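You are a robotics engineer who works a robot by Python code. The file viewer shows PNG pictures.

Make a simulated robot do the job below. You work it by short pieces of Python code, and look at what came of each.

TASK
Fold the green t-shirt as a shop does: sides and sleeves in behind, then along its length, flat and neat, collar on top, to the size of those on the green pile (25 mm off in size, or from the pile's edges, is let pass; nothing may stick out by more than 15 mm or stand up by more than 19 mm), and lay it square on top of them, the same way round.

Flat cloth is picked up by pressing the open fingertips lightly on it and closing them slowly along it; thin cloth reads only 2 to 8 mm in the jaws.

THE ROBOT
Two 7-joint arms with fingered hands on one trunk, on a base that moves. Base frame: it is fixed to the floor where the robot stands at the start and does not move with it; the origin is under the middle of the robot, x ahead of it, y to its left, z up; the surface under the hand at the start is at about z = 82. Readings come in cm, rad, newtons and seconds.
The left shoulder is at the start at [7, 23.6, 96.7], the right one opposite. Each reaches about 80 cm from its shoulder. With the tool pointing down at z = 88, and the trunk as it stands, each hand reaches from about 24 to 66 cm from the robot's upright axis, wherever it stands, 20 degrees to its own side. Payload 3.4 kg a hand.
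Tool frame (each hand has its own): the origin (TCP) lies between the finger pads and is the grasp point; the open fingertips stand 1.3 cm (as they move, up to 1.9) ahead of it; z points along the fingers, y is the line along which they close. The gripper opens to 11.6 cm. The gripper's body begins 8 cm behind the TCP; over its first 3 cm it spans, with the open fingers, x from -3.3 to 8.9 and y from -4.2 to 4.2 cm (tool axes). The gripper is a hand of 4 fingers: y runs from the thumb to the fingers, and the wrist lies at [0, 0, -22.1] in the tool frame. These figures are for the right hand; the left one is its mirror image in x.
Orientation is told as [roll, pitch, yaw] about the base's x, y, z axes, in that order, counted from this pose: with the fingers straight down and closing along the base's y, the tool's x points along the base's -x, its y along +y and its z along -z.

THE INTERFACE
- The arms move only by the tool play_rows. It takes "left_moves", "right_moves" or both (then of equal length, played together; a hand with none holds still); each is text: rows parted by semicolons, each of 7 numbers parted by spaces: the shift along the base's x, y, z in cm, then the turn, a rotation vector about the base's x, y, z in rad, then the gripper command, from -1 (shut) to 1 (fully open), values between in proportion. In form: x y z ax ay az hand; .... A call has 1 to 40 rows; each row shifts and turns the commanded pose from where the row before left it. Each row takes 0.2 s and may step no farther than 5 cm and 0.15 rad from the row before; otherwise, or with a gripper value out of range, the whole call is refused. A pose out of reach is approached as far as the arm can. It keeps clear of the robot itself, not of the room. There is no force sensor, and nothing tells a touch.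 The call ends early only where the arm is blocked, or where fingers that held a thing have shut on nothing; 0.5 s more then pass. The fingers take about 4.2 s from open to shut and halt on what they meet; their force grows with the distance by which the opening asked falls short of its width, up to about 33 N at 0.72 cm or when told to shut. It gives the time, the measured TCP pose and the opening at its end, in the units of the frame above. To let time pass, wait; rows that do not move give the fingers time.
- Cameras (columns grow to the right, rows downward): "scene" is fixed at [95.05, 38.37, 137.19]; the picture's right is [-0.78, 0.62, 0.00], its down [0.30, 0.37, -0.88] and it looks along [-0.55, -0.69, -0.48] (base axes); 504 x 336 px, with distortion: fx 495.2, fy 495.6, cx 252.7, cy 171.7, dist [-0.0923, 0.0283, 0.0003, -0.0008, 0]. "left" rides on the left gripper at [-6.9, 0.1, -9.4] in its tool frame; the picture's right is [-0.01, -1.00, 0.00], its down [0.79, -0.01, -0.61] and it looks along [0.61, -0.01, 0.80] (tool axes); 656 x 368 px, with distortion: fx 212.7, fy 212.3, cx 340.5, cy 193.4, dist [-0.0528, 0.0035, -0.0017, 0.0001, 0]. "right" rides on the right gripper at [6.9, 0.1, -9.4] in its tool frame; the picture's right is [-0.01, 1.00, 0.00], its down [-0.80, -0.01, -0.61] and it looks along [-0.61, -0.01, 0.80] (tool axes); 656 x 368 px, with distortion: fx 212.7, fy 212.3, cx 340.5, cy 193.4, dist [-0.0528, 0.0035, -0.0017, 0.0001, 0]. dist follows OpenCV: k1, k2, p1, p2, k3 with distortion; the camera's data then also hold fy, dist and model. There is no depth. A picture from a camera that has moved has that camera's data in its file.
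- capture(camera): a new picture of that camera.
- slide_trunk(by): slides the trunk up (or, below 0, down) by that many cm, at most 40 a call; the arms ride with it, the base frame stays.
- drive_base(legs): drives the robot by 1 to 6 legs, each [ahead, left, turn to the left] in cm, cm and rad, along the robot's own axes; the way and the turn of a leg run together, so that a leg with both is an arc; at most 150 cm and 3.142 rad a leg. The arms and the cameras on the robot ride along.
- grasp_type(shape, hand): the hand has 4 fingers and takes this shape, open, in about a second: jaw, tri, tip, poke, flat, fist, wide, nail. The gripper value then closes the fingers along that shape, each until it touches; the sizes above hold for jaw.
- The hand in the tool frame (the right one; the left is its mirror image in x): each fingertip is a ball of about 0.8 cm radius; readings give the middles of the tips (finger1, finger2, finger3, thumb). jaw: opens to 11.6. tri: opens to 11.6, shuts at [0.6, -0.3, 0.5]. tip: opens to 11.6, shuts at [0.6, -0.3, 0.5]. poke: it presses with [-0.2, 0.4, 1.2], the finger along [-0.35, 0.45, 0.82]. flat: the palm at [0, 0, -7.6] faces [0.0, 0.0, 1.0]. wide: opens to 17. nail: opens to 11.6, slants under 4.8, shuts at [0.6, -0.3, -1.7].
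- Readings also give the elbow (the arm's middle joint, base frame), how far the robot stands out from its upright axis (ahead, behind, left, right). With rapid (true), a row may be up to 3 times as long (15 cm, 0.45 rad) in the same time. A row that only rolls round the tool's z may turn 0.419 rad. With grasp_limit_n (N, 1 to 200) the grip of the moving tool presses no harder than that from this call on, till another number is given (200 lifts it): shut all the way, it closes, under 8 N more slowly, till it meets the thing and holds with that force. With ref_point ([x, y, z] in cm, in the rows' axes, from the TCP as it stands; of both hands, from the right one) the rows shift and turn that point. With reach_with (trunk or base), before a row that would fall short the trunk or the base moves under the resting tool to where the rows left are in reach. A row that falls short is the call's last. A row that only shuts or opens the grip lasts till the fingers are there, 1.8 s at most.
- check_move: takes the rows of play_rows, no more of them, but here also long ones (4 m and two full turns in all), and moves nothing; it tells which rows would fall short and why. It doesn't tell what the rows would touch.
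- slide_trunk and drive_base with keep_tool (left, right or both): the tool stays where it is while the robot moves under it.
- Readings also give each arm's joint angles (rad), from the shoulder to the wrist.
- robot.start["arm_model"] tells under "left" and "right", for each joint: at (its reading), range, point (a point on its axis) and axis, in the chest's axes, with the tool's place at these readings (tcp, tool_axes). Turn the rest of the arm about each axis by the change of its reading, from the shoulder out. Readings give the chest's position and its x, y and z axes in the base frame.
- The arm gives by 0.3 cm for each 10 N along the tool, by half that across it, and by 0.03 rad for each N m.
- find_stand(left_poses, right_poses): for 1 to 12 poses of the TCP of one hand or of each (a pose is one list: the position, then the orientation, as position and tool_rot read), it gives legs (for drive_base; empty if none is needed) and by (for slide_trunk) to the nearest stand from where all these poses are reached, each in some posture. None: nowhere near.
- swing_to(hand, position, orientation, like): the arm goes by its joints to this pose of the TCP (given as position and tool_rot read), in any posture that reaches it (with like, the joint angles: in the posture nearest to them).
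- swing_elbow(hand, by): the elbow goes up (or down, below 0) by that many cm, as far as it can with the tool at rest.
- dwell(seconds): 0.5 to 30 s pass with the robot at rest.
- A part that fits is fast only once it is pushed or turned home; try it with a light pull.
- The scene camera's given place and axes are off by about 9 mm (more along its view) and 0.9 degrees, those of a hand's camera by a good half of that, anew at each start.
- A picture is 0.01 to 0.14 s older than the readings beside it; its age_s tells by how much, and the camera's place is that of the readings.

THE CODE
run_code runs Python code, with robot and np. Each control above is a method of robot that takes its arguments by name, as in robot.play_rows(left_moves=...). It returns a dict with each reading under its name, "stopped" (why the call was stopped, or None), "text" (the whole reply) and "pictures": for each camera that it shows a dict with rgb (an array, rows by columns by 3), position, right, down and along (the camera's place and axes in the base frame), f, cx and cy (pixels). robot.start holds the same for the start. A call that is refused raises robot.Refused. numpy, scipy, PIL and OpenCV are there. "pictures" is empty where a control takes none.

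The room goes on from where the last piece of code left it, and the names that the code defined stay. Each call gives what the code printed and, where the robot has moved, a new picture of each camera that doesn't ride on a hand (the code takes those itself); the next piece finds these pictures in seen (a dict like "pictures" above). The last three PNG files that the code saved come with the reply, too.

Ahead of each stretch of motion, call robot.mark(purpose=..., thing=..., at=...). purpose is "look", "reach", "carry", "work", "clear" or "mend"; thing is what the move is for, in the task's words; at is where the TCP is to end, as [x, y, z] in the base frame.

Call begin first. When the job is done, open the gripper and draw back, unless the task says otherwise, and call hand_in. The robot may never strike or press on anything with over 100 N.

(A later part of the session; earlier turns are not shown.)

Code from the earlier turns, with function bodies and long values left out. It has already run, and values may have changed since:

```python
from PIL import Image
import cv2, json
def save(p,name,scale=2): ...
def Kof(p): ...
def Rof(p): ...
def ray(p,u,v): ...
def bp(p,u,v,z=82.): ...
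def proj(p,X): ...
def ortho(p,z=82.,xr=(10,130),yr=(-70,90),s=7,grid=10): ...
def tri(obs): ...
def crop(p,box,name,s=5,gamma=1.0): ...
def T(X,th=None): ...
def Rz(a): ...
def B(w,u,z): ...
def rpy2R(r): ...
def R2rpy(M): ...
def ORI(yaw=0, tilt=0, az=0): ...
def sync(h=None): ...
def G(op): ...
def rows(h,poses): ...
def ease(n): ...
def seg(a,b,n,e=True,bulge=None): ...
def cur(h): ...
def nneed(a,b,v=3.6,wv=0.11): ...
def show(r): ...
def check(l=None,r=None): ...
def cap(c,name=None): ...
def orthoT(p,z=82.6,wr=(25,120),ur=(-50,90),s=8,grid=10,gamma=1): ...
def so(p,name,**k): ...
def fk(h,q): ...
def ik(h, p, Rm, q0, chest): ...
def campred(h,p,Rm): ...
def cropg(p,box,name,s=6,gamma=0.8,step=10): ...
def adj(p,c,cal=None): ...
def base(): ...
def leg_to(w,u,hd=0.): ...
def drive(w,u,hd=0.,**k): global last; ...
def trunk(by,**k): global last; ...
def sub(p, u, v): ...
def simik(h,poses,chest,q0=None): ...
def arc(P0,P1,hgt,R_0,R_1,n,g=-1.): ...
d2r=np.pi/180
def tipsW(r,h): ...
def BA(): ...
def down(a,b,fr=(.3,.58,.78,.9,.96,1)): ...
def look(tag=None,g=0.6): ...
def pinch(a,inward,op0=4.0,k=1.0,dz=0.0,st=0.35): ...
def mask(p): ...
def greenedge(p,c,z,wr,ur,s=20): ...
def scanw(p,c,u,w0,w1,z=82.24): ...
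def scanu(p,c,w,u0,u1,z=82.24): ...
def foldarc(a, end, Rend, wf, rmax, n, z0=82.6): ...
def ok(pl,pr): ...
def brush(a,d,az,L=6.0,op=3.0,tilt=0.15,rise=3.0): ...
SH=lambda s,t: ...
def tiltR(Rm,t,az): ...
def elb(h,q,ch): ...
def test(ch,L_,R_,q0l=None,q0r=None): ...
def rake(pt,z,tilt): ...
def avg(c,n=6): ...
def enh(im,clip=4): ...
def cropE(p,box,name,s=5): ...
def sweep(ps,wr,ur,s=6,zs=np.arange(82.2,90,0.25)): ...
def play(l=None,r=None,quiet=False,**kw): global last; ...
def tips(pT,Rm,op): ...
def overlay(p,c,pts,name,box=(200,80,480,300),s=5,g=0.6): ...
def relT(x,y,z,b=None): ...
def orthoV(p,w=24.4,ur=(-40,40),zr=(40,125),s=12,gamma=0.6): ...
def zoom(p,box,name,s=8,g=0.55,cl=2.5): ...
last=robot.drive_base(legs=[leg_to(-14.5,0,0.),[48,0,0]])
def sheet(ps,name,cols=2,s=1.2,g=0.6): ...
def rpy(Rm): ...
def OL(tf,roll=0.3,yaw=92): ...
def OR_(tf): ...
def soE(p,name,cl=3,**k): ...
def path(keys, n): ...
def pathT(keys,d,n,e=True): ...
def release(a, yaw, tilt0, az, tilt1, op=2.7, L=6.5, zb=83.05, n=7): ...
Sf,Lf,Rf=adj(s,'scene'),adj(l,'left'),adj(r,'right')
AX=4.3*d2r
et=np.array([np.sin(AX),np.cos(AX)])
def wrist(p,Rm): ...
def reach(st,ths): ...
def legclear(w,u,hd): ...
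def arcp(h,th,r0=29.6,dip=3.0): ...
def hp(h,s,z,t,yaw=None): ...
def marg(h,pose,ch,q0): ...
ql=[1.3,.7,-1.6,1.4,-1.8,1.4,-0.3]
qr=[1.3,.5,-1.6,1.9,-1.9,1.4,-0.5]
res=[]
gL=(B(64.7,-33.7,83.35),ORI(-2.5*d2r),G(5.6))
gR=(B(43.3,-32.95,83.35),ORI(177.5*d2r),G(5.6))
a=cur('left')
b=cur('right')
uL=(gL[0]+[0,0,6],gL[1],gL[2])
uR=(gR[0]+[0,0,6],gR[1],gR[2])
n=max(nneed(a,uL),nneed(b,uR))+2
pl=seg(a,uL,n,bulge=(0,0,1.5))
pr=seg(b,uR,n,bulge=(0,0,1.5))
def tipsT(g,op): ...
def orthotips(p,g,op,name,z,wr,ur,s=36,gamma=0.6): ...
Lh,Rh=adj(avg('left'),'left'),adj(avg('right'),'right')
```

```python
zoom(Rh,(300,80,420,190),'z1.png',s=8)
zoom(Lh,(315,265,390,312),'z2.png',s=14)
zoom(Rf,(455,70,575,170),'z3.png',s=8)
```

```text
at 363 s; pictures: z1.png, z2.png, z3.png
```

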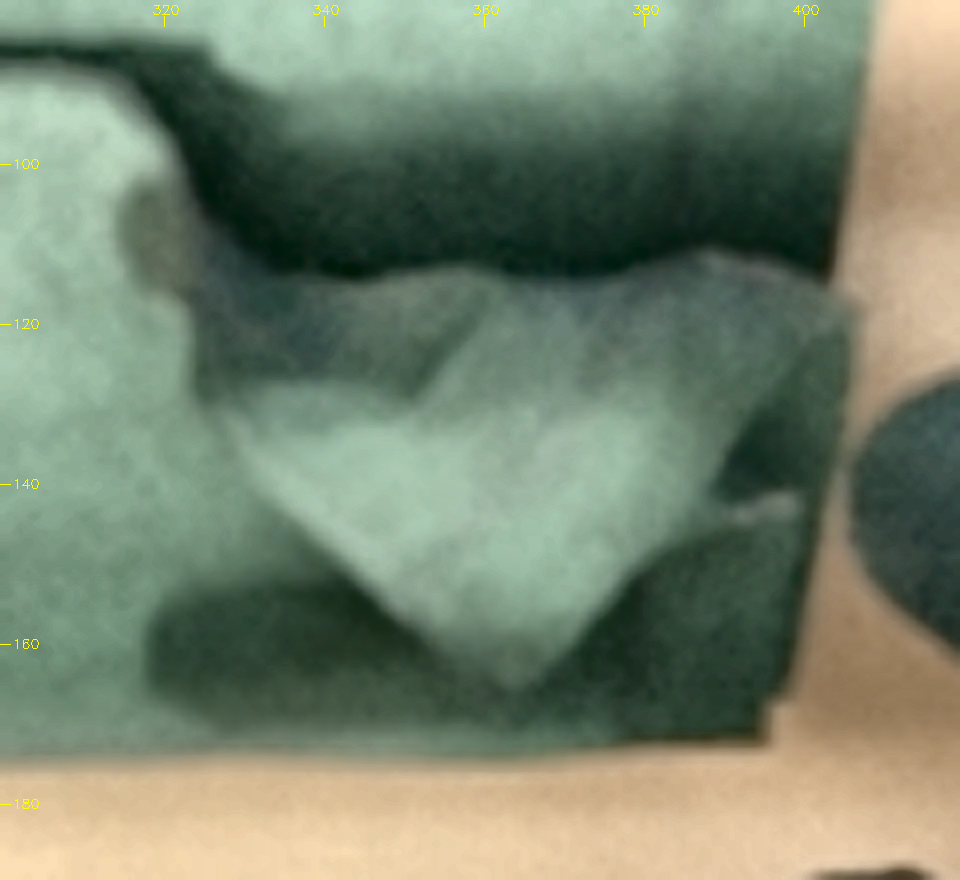

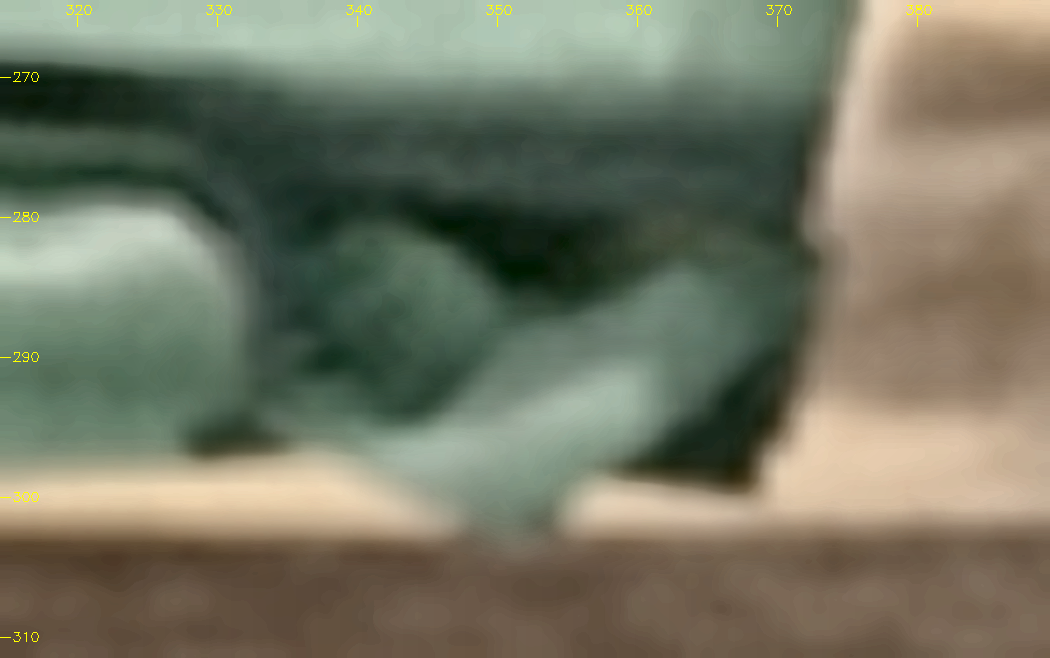

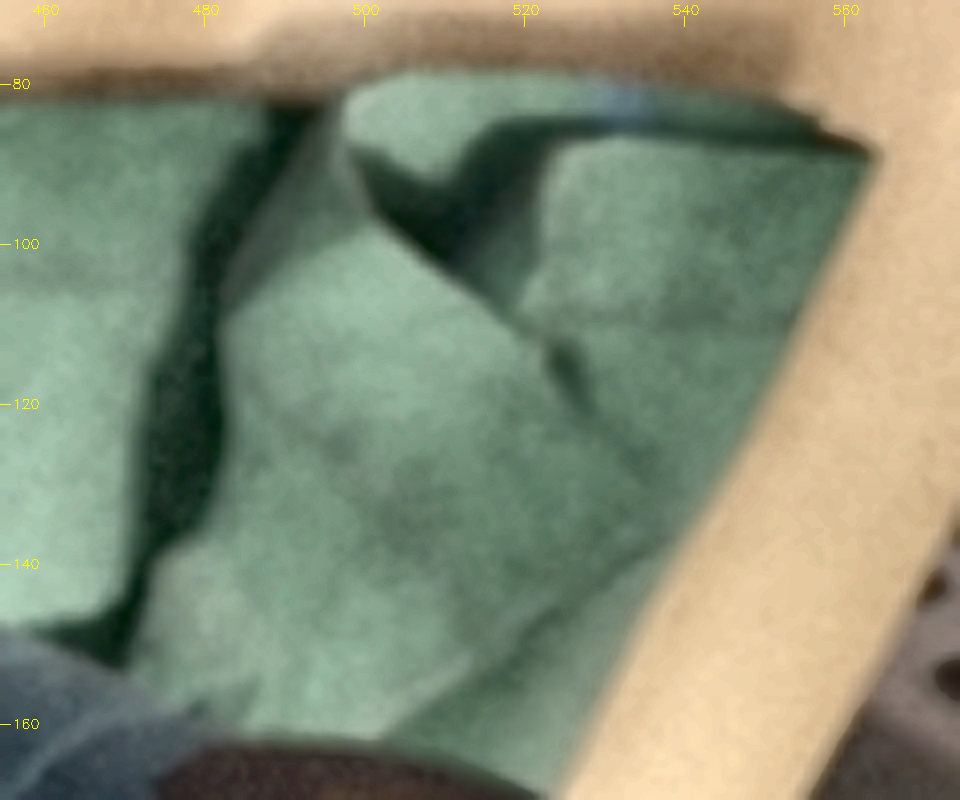

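```python
for n,o in (('apex',[(Rh,364,165.5),(Lh,350.5,303),(Rf,538,132)]),('hingeEnd',[(Rh,405,118),(Lh,371,283),(Rf,497,83)]),('corner',[(Rh,395,172),(Lh,368,299),(Rf,564,89)]),('flapedge',[(Rh,312,89),(Lh,326,278.5)])):
    X,e=tri(o); print(n,T(X).round(1),e)
```

```text
apex [ 41.2 -34.2  84.5] [array([-0.9,  1. ]), array([ 1.7, -0.9]), array([-0.6,  2.9])]
hingeEnd [ 44.3 -37.2  83.2] [array([-1.7,  0.7]), array([ 2.2, -0.4]), array([-0.5,  3.4])]
corner [ 39.9 -36.9  83.4] [array([-1.3,  0.5]), array([1.1, 0.1]), array([-1.1,  0.8])]
flapedge [ 46.7 -30.9  83.9] [array([-2. ,  0.1]), array([ 1. , -0.1])]
at 363 s; pictures: none, as the robot has not moved
```

```python
gL=(B(64.7,-33.8,83.35),gL[1],G(5.6)); gR=(B(43.2,-33.0,83.35),gR[1],G(5.6))
pl=down(cur('left'),gL); pr=down(cur('right'),gR)
pl+=[pl[-1]]+pinch(gL,(0.044,1),op0=5.6,k=0.7,dz=-0.03,st=0.35); pr+=[pr[-1]]+pinch(gR,(0.044,1),op0=5.6,k=0.7,dz=-0.03,st=0.35)
print(len(pl)); ok(pl,pr); play(pl,pr); l,r,s=look()
print(last['left_fingertips'],last['right_fingertips'])
```

```text
22
t 368.0 stopped None base [21.58, -6.72, -0.978] chest z 122.8
  left T [ 64.75 -32.05  83.54] cmd [ 64.78 -31.95  83.32] rot [-0.002, 0.002, -0.293] open 1.67 q [1.312, 0.236, -1.738, 1.155, -1.717, 1.26, 0.08] elb [ 65.  -3. 115.]
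  right T [ 43.33 -31.19  83.53] cmd [ 43.28 -31.14  83.32] rot [-0.002, 0.005, 2.843] open 1.82 q [1.344, 0.595, -1.899, 1.988, -1.95, 1.241, -0.766] elb [ 21. -49. 116.]
[[-1.96, 0.68, 0.11], [1.89, 0.84, 0.25], [1.93, -1.03, 0.19], [-1.85, -1.12, 0.19]] [[1.83, 0.75, 0.1], [-1.82, 0.83, 0.17], [-1.88, -0.97, 0.23], [1.74, -1.2, 0.16]]
at 368 s; pictures: scene, left.png, right.png, scene.png
```

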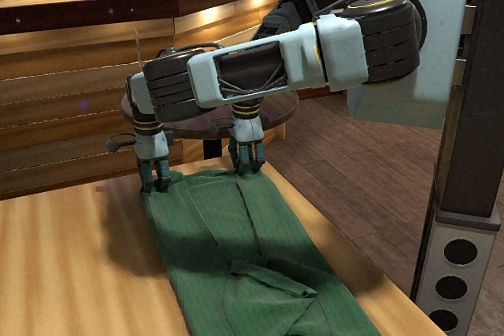

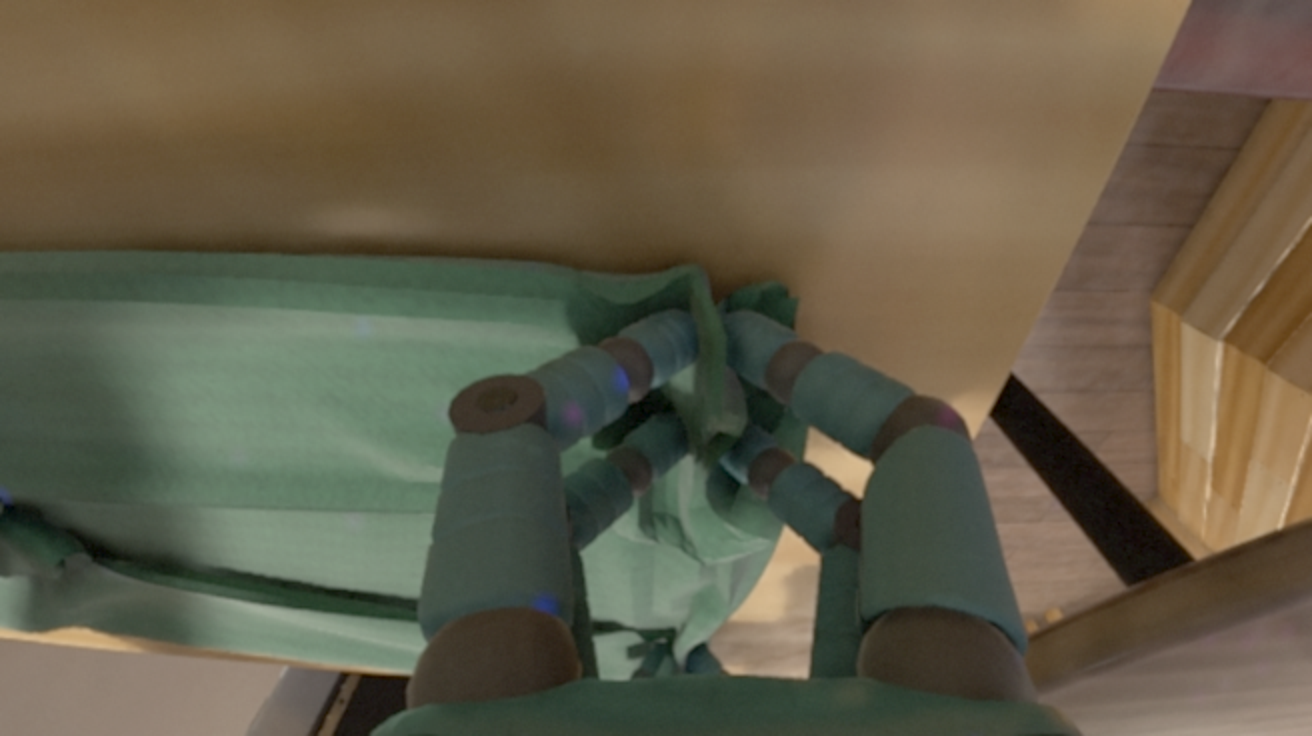

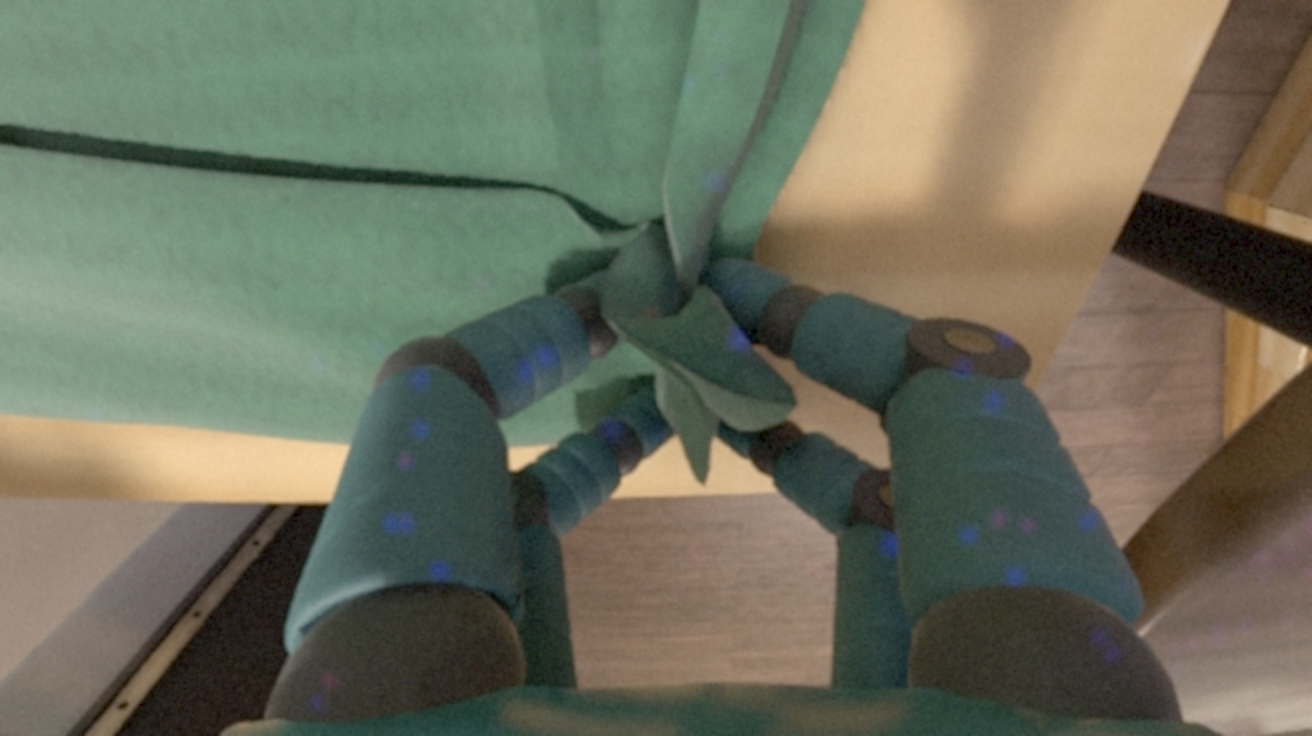

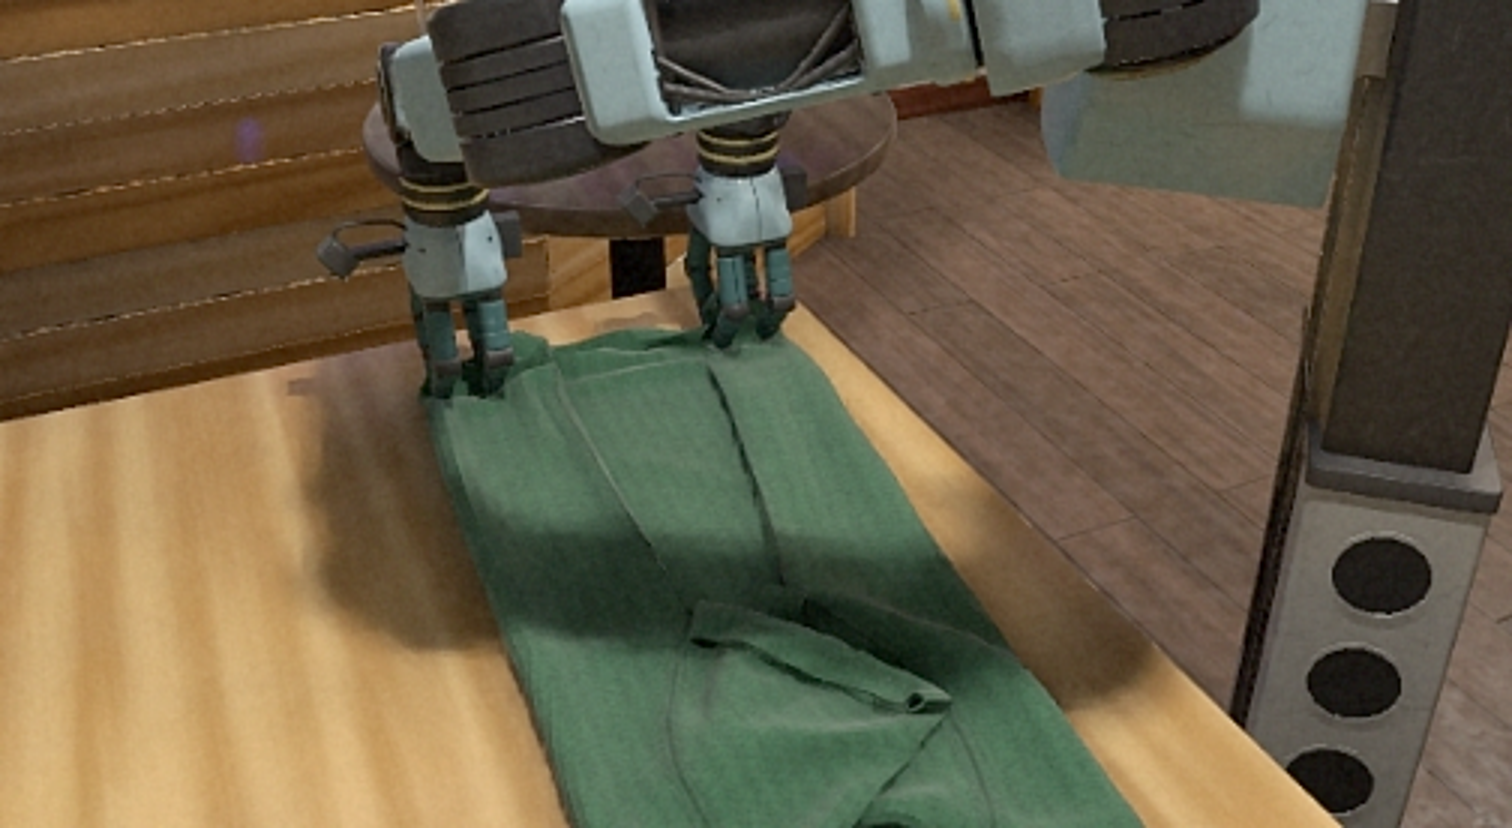

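```python
Sg=adj(avg('scene'),'scene')
a1=orthoT(Sf,z=83,wr=(36,76),ur=(-42,22),s=14,grid=5,gamma=0.7); a2=orthoT(Sg,z=83,wr=(36,76),ur=(-42,22),s=14,grid=5,gamma=0.7)
Image.fromarray(np.vstack([a1,a2])).save('o1.png')
def shift(p,q,wr=(48,66),ur=(-2,14),z=83.5,m=4):
    A=cv2.cvtColor(orthoT(p,z=z,wr=wr,ur=ur,s=10,grid=0),cv2.COLOR_RGB2GRAY).astype('f4')
    Bq=cv2.cvtColor(orthoT(q,z=z,wr=(wr[0]-m,wr[1]+m),ur=(ur[0]-m,ur[1]+m),s=10,grid=0),cv2.COLOR_RGB2GRAY).astype('f4')
    A-=cv2.GaussianBlur(A,(0,0),10); Bq-=cv2.GaussianBlur(Bq,(0,0),10)
    c=cv2.matchTemplate(Bq,A,cv2.TM_CCOEFF_NORMED); i,j=np.unravel_index(c.argmax(),c.shape)
    return (m-i/10,m-j/10,c.max())
print(shift(Sf,Sg,wr=(49,61),ur=(1,11)))
```

```text
(np.float64(0.10000000000000009), np.float64(-2.2), np.float32(0.7239042))
at 368 s; pictures: o1.png
```

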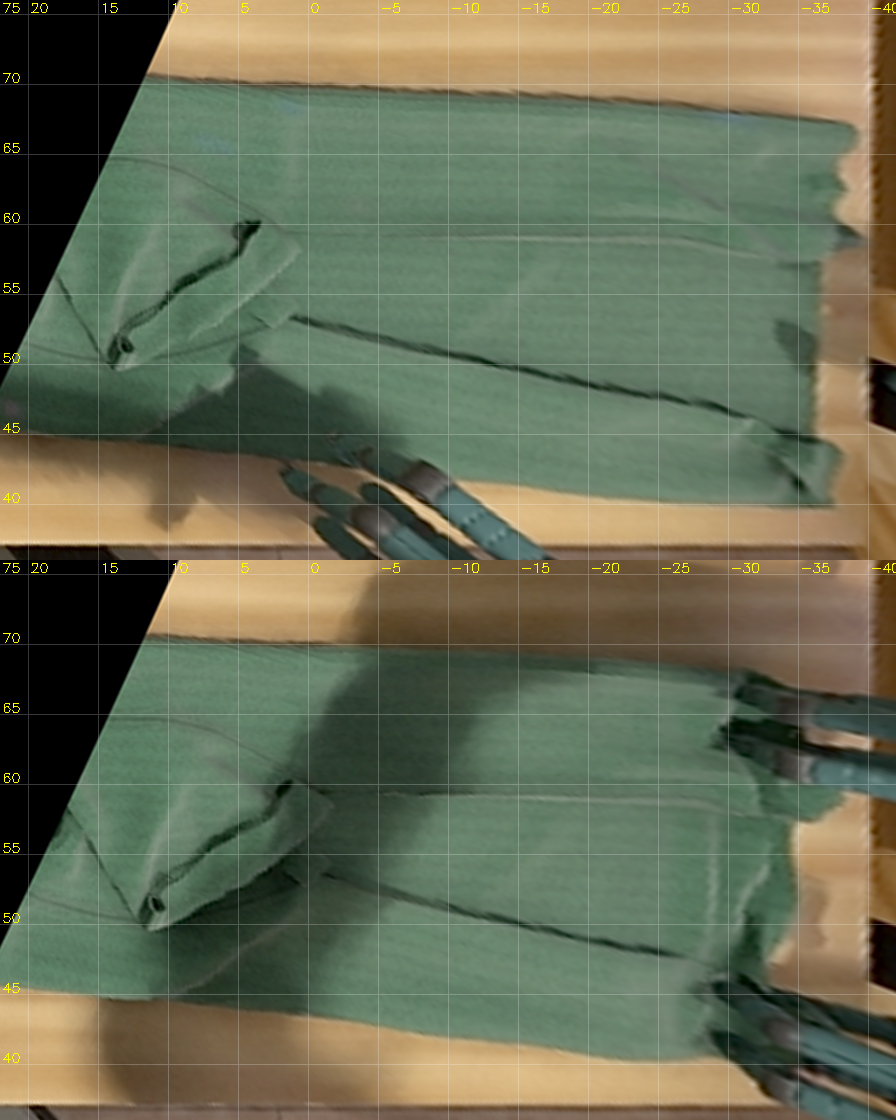

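```python
N0=np.array([55.8,-7.4])
a=cur('left'); b=cur('right')
def liftpath(a,n=10):
    out=[]; 
    for t in ease(n):
        an=np.radians(41)*t; r=24.3+1.2*min(1,t*2.5)
        ds=24.3-r*np.cos(an)+1.0*(1-t)*min(1,t*2.5); out.append((a[0]+B(*(et*max(ds,0)),r*np.sin(an)),a[1],-1.))
    return out
pl=liftpath(a); pr=liftpath(b)
for x,y in zip(pl,pr): print(T(x[0]).round(1),T(y[0]).round(1))
ok(pl,pr)
robot.mark(purpose='work',thing='green t-shirt (length fold)',at=[float(v) for v in B(69,17.3,85.5)])
play(pl,pr); l,r,s=look()
```

```text
[ 64.8 -31.9  84.4] [ 43.3 -31.1  84.4]
[ 64.8 -31.9  85.9] [ 43.3 -31.1  85.9]
[ 64.8 -31.8  87.8] [ 43.3 -31.   87.8]
[ 64.8 -31.6  90. ] [ 43.3 -30.8  90. ]
[ 64.9 -31.   92.3] [ 43.4 -30.2  92.3]
[ 64.9 -30.3  94.4] [ 43.4 -29.5  94.4]
[ 65.  -29.3  96.3] [ 43.5 -28.5  96.3]
[ 65.  -28.4  97.9] [ 43.5 -27.6  97.9]
[ 65.1 -27.6  99.2] [ 43.6 -26.8  99.2]
[ 65.2 -26.9 100. ] [ 43.7 -26.1 100. ]
t 370.4 stopped None base [21.58, -6.72, -0.978] chest z 122.69
  left T [ 65.21 -26.86 100.05] cmd [ 65.16 -26.9  100.05] rot [-0.002, 0.0, -0.293] open 1.63 q [1.607, 0.52, -1.627, 1.609, -1.543, 1.529, 0.204] elb [ 70.   3. 124.]
  right T [ 43.68 -26.01 100.12] cmd [ 43.66 -26.1  100.05] rot [-0.004, 0.002, 2.845] open 1.82 q [1.627, 0.532, -1.63, 2.194, -1.553, 1.515, -0.595] elb [ 23. -48. 124.]
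at 371 s; pictures: scene, left.png, right.png, scene.png
```

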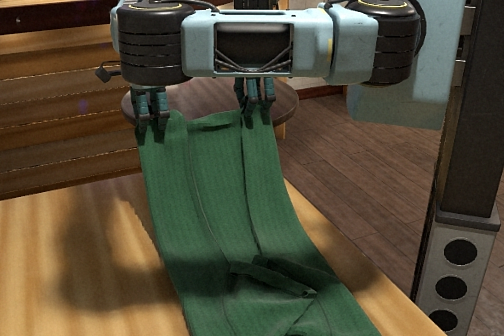

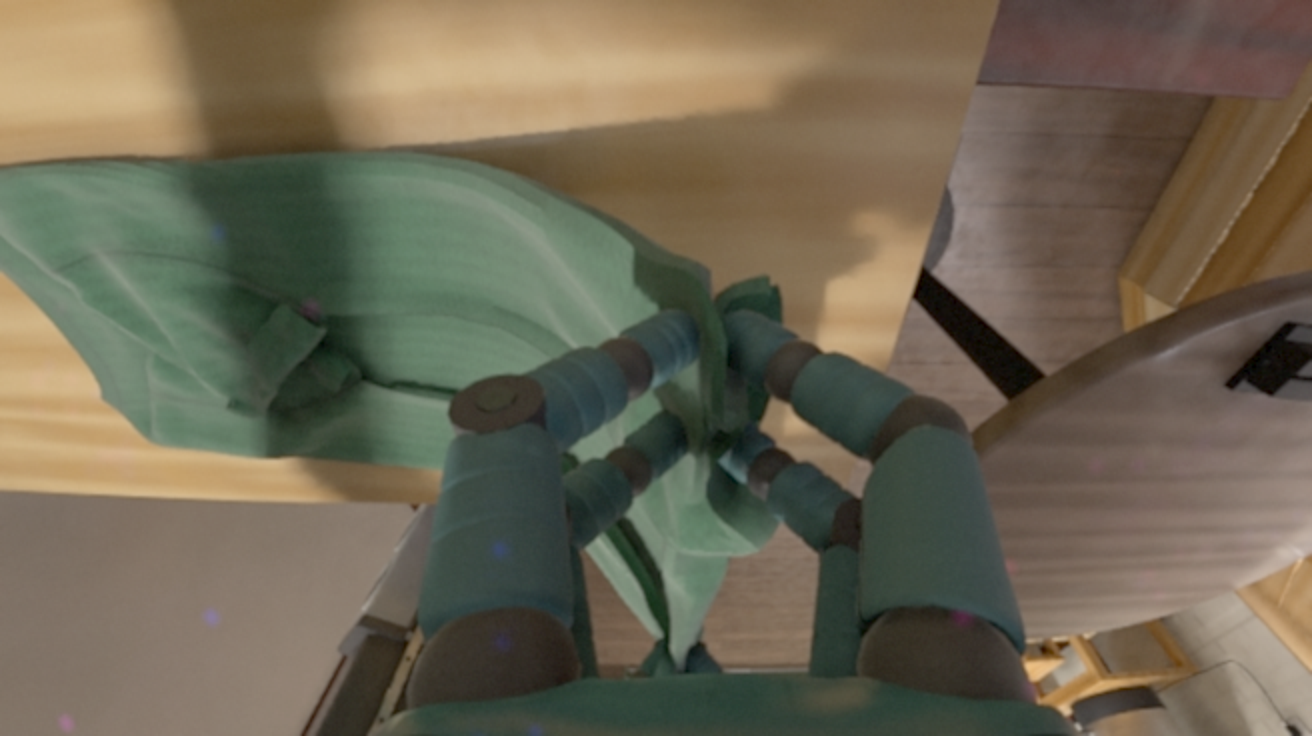

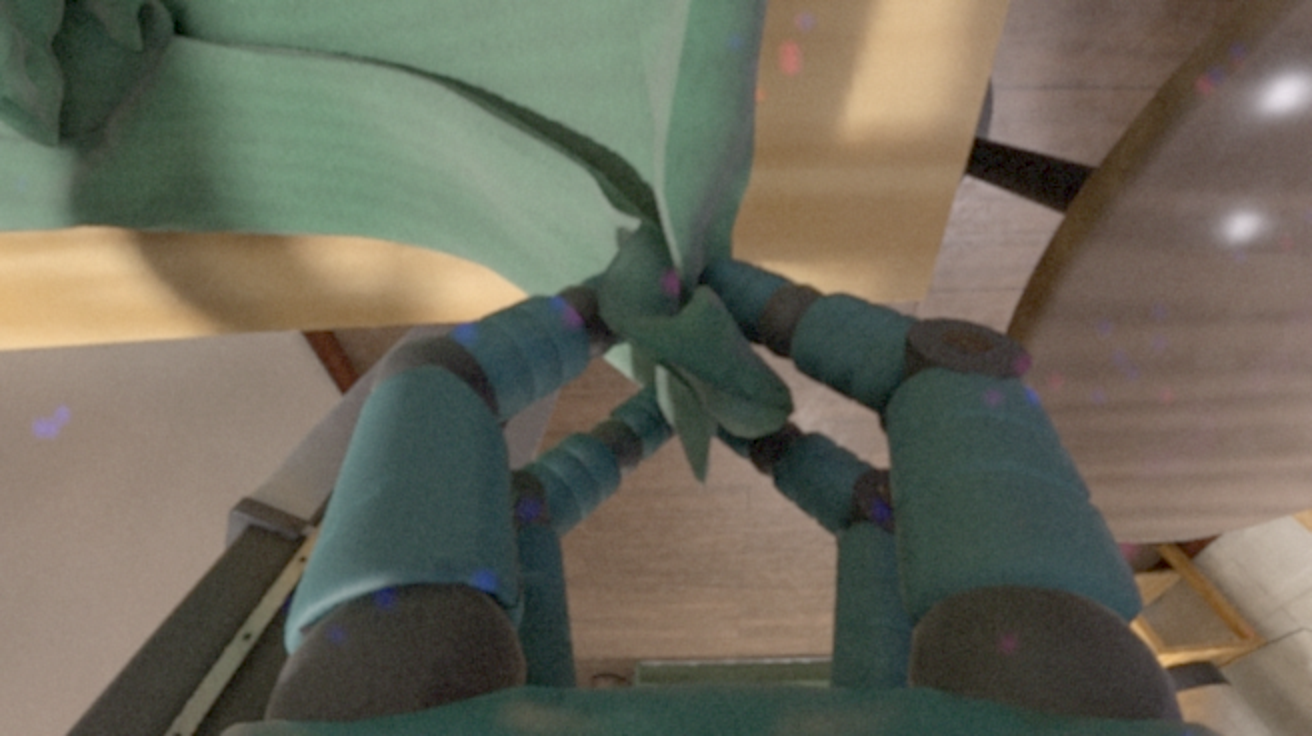

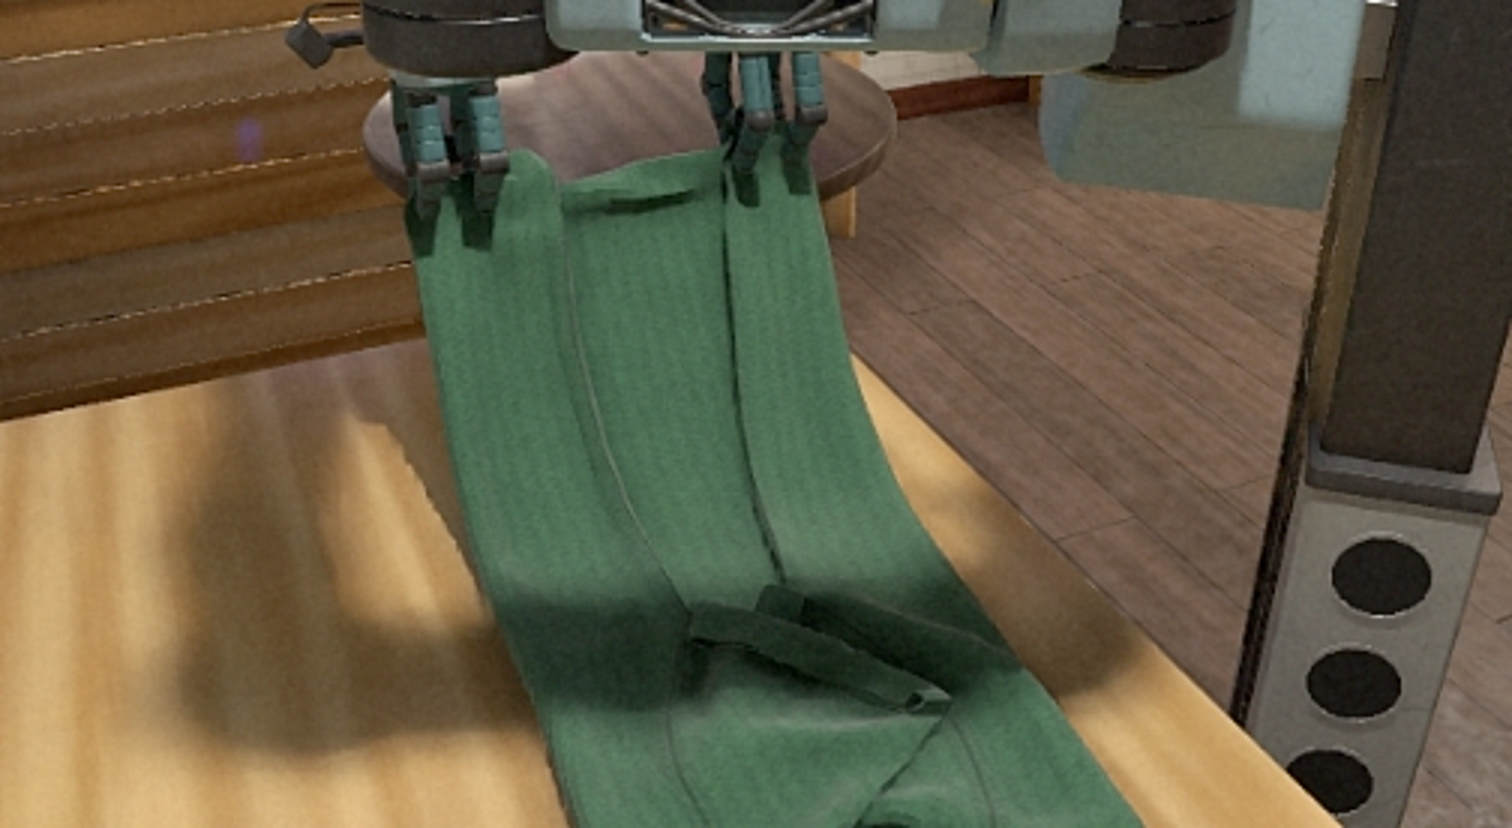

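```python
Lg=adj(avg('left'),'left'); so(Lg,'o2.png',z=82.7,wr=(35,80),ur=(-15,38),s=16,grid=5,gamma=0.6)
w0,u0,h0=base()
drive(w0+31*et[0]+0.3,u0+31*et[1],h0)
l,r,s=look()
```

```text
t 373.7 stopped None base [31.49, 22.72, -0.982] chest z 122.69
  left T [ 67.65   3.84 100.01] cmd [ 67.65   3.84 100.01] rot [0.002, 0.002, -0.295] open 1.63 q [1.607, 0.52, -1.627, 1.607, -1.541, 1.531, 0.204] elb [ 72.  34. 123.]
  right T [ 46.18   4.7  100.12] cmd [ 46.18   4.7  100.12] rot [0.0, 0.0, 2.845] open 1.82 q [1.627, 0.529, -1.63, 2.19, -1.553, 1.517, -0.597] elb [ 25. -18. 124.]
base T [24.83  29.854 -0.73 ]
at 375 s; pictures: scene, left.png, right.png, scene.png
```

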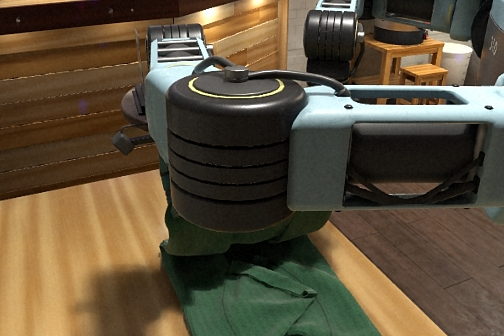

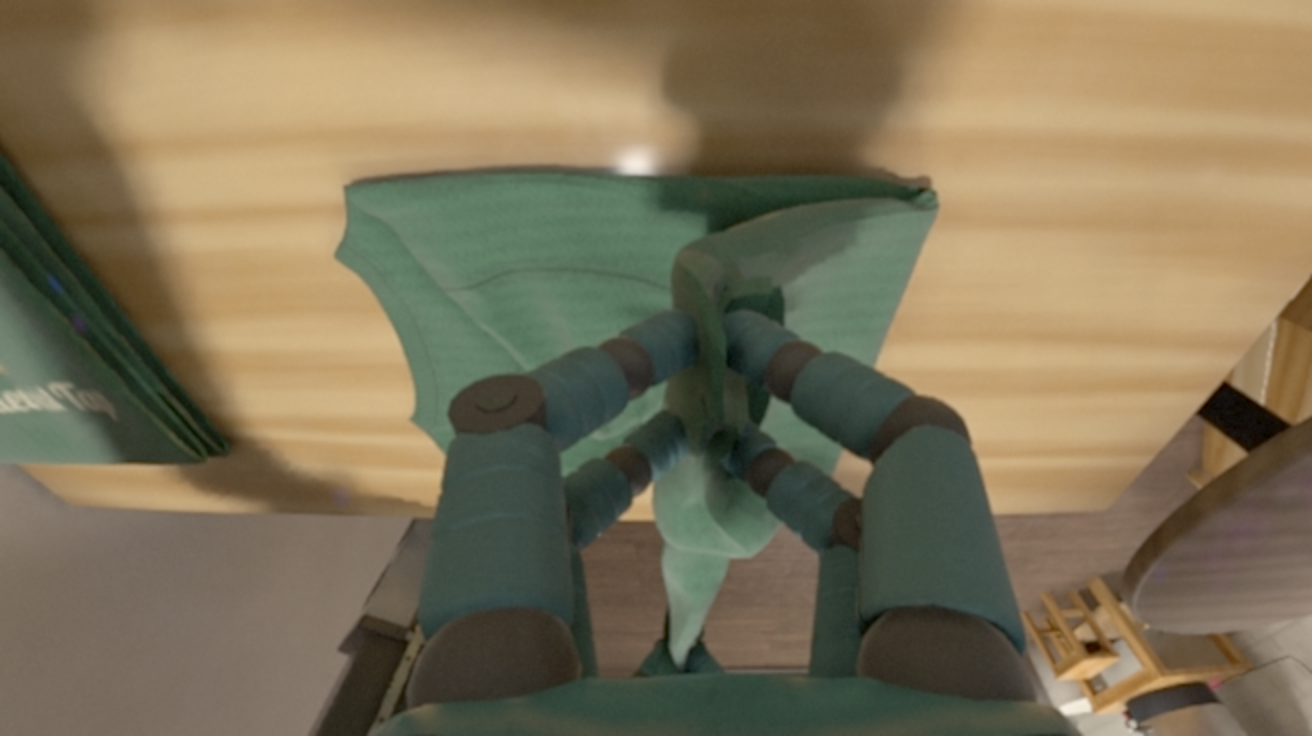

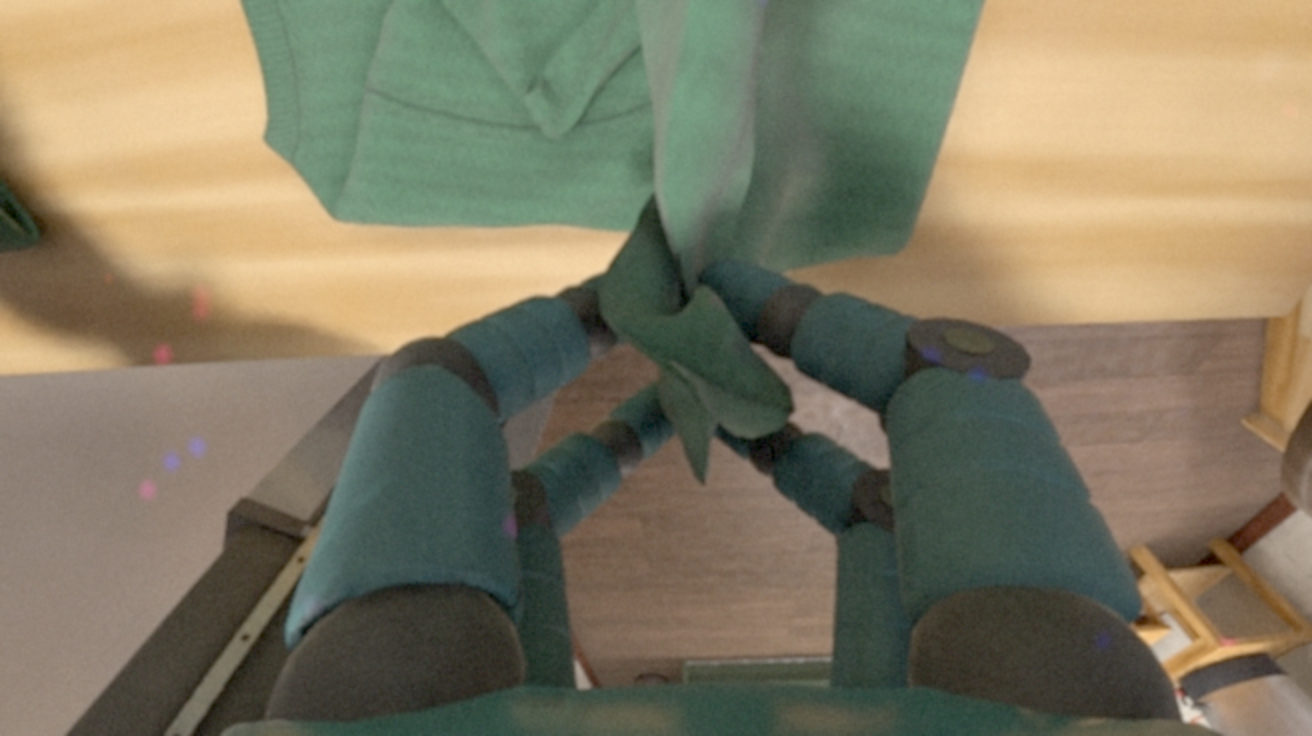

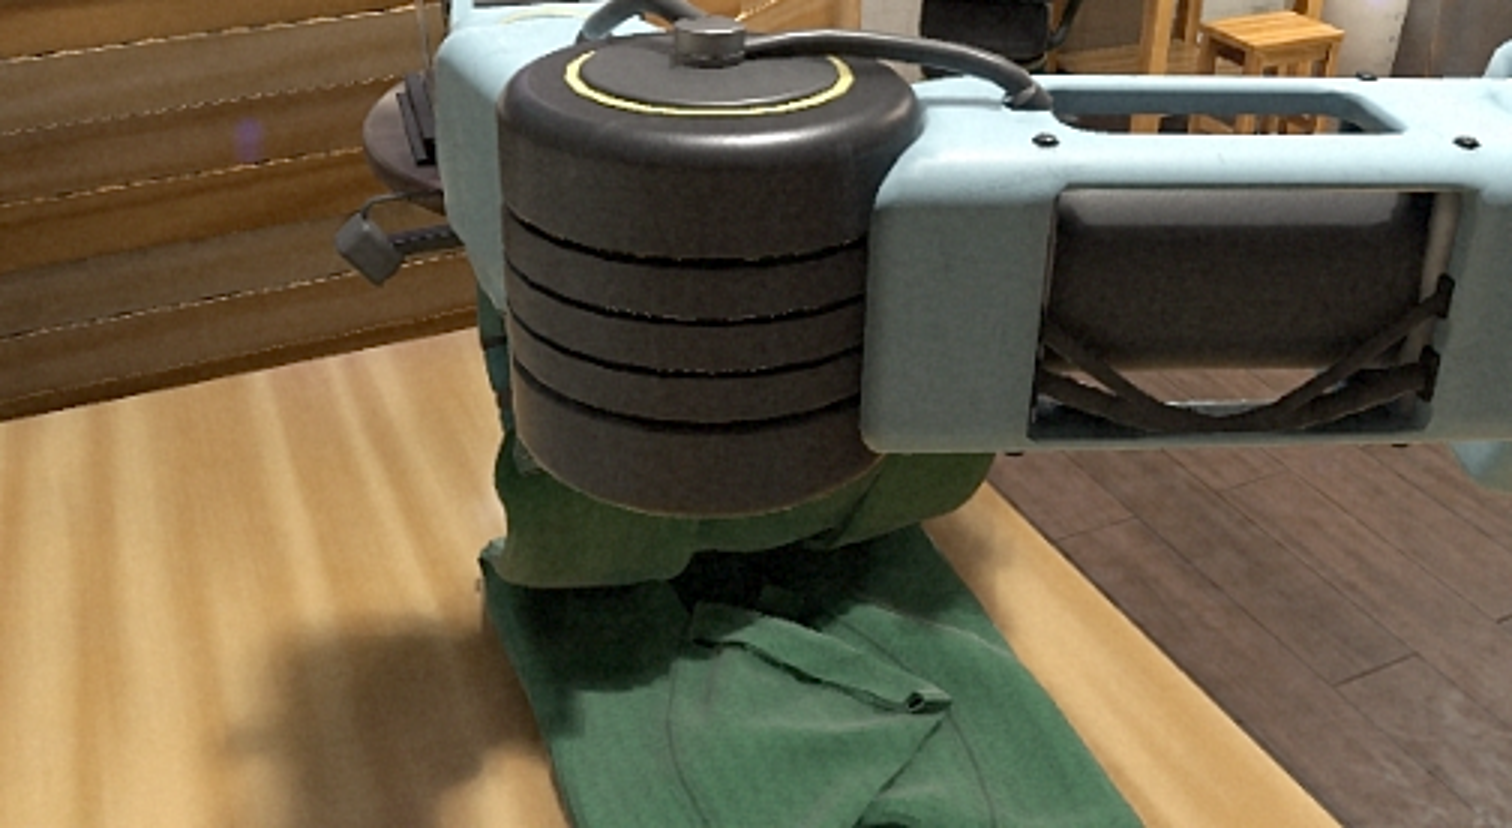

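```python
Li,Ri=adj(avg('left'),'left'),adj(avg('right'),'right')
so(Li,'o1.png',z=82.6,wr=(38,78),ur=(-16,56),s=18,grid=5,gamma=0.6)
so(Ri,'o2.png',z=82.6,wr=(34,62),ur=(-16,56),s=18,grid=5,gamma=0.6)
zoom(Li,(400,75,490,135),'z1.png',s=12)
```

```text
at 375 s; pictures: o1.png, o2.png, z1.png
```

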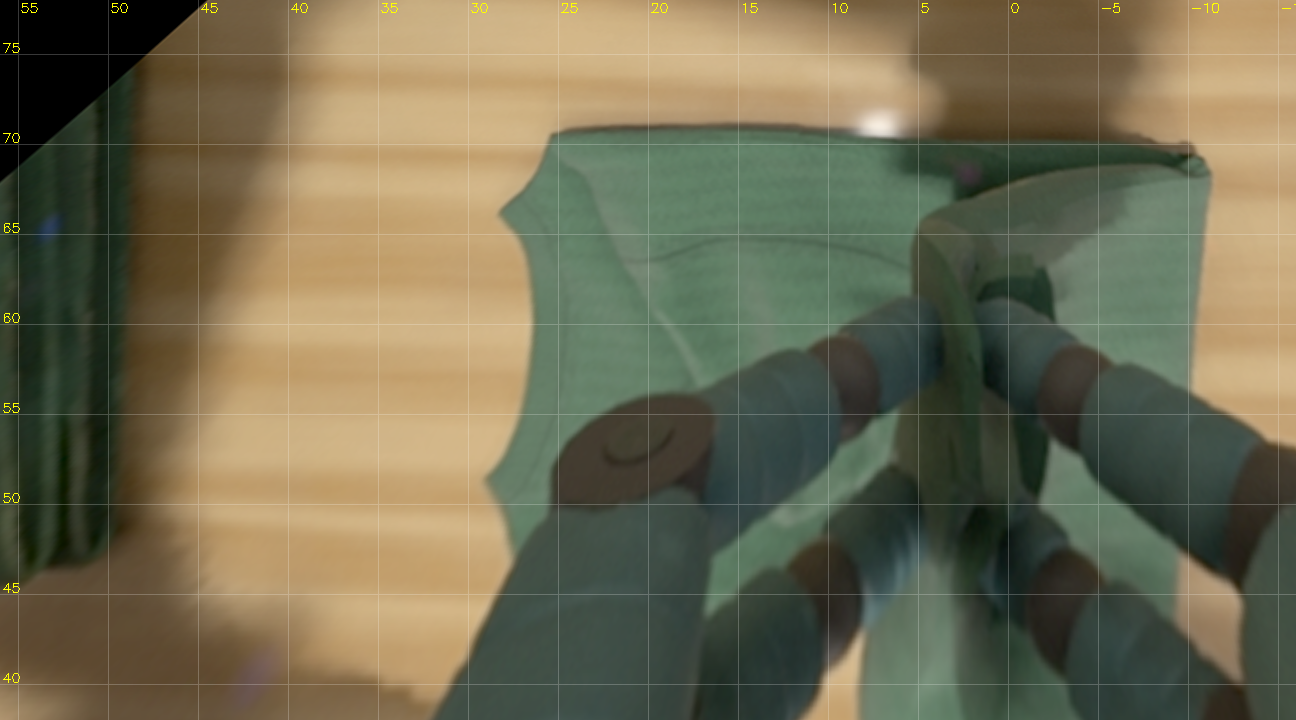

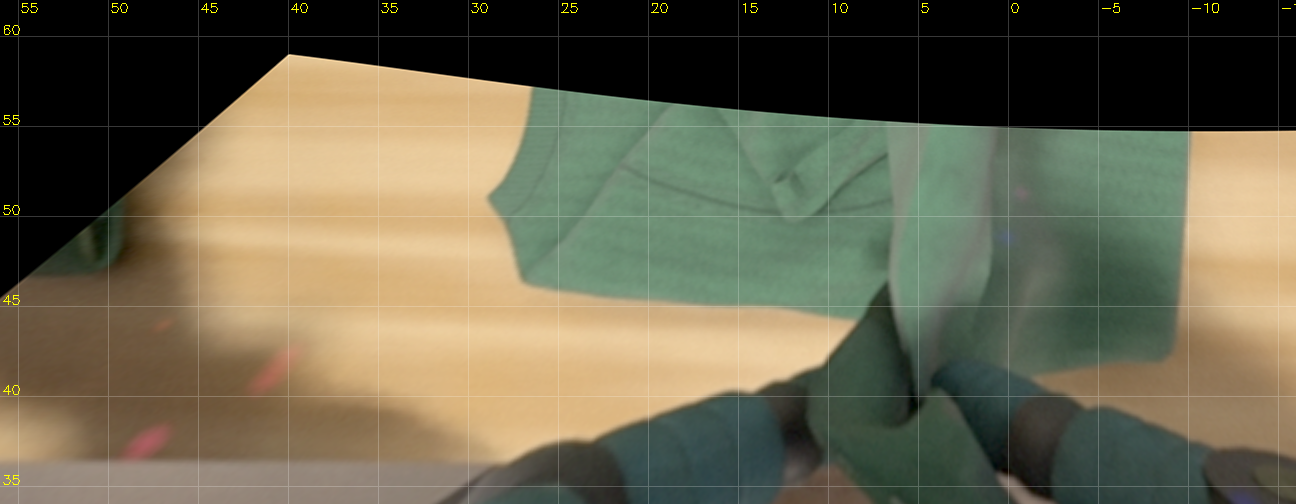

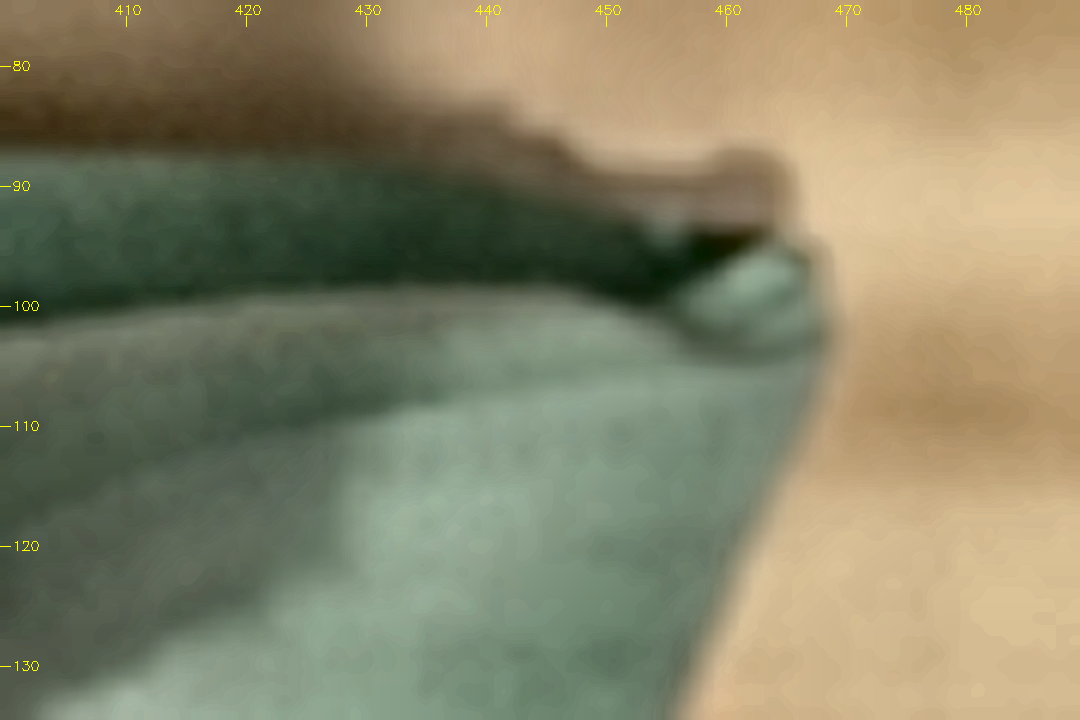

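```python
a=cur('left'); b=cur('right')
def land(a,wend,uend,tilt):
    p=T(a[0]); ks=[]
    for f,z,tt in((0,100.05,0),(0.44,98.3,.25),(0.75,93.8,.55),(0.94,89,.85),(1,86.6,1)):
        ks.append((B(p[0]+(wend-p[0])*f,p[1]+(uend-p[1])*f,z),tiltR(a[1],tilt*tt*d2r,-np.pi/2-AX),-1.))
    d=np.r_[0,np.cumsum([np.linalg.norm(ks[i+1][0]-ks[i][0]) for i in range(4)])]; return pathT(ks,d/d[-1],13)
pl=land(a,68.7,16.8,27); pr=land(b,47.2,17.8,27)
for x,y in zip(pl,pr): print(T(x[0]).round(1),T(y[0]).round(1))
rl=release(pl[-1],-2.5*d2r,27*d2r,-np.pi/2-AX,3*d2r,zb=84.6); rr=release(pr[-1],177.5*d2r,27*d2r,-np.pi/2-AX,3*d2r,zb=84.6)
print(robot.check_move(left_moves=rows('left',pl+rl),right_moves=rows('right',pr+rr))['text'])
```

```text
[67.7  4.8 99.9] [46.3  5.7 99.9]
[67.8  6.1 99.7] [46.4  6.9 99.7]
[67.9  7.5 99.3] [46.5  8.3 99.3]
[68.1  8.9 98.6] [46.6  9.8 98.6]
[68.2 10.4 97.7] [46.7 11.3 97.8]
[68.3 11.7 96.4] [46.8 12.7 96.4]
[68.4 13.  94.7] [46.9 13.9 94.7]
[68.5 14.  93.1] [47.  15.  93.1]
[68.5 14.9 91.5] [47.1 15.9 91.5]
[68.6 15.6 90. ] [47.1 16.6 90. ]
[68.6 16.2 88.6] [47.1 17.2 88.6]
[68.7 16.5 87.5] [47.2 17.5 87.5]
[68.7 16.8 86.6] [47.2 17.8 86.6]
every row is in reach
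left fingertips at the last pose, as now bent (base frame): [[75.4, 7.1, 90.9], [71.8, 8.4, 90.8], [71.2, 6.6, 90.9], [74.7, 5.4, 90.9]]
right fingertips at the last pose, as now bent (base frame): [[54.4, 12.1, 91.0], [50.7, 13.0, 90.8], [51.2, 14.7, 90.7], [54.9, 13.9, 90.7]]
at 375 s; pictures: scene
```

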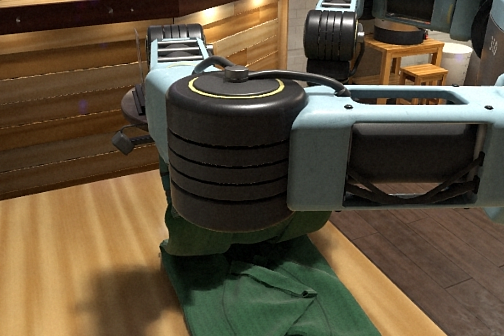

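```python
play(pl,pr); l,r,s=look()
```

```text
t 378.5 stopped None base [31.49, 22.72, -0.982] chest z 122.69
  left T [68.71 16.78 86.67] cmd [68.7 16.8 86.6] rot [-0.471, 0.016, -0.298] open 1.58 q [1.216, 1.267, -1.754, 2.154, -2.007, 0.735, 0.108] elb [ 70.  55. 118.]
  right T [47.17 17.81 86.53] cmd [47.2 17.8 86.6] rot [0.468, -0.012, 2.843] open 1.68 q [1.429, -0.367, -2.025, 1.712, -1.812, 1.663, -0.103] elb [ 41.   1. 118.]
at 381 s; pictures: scene, left.png, right.png, scene.png
```

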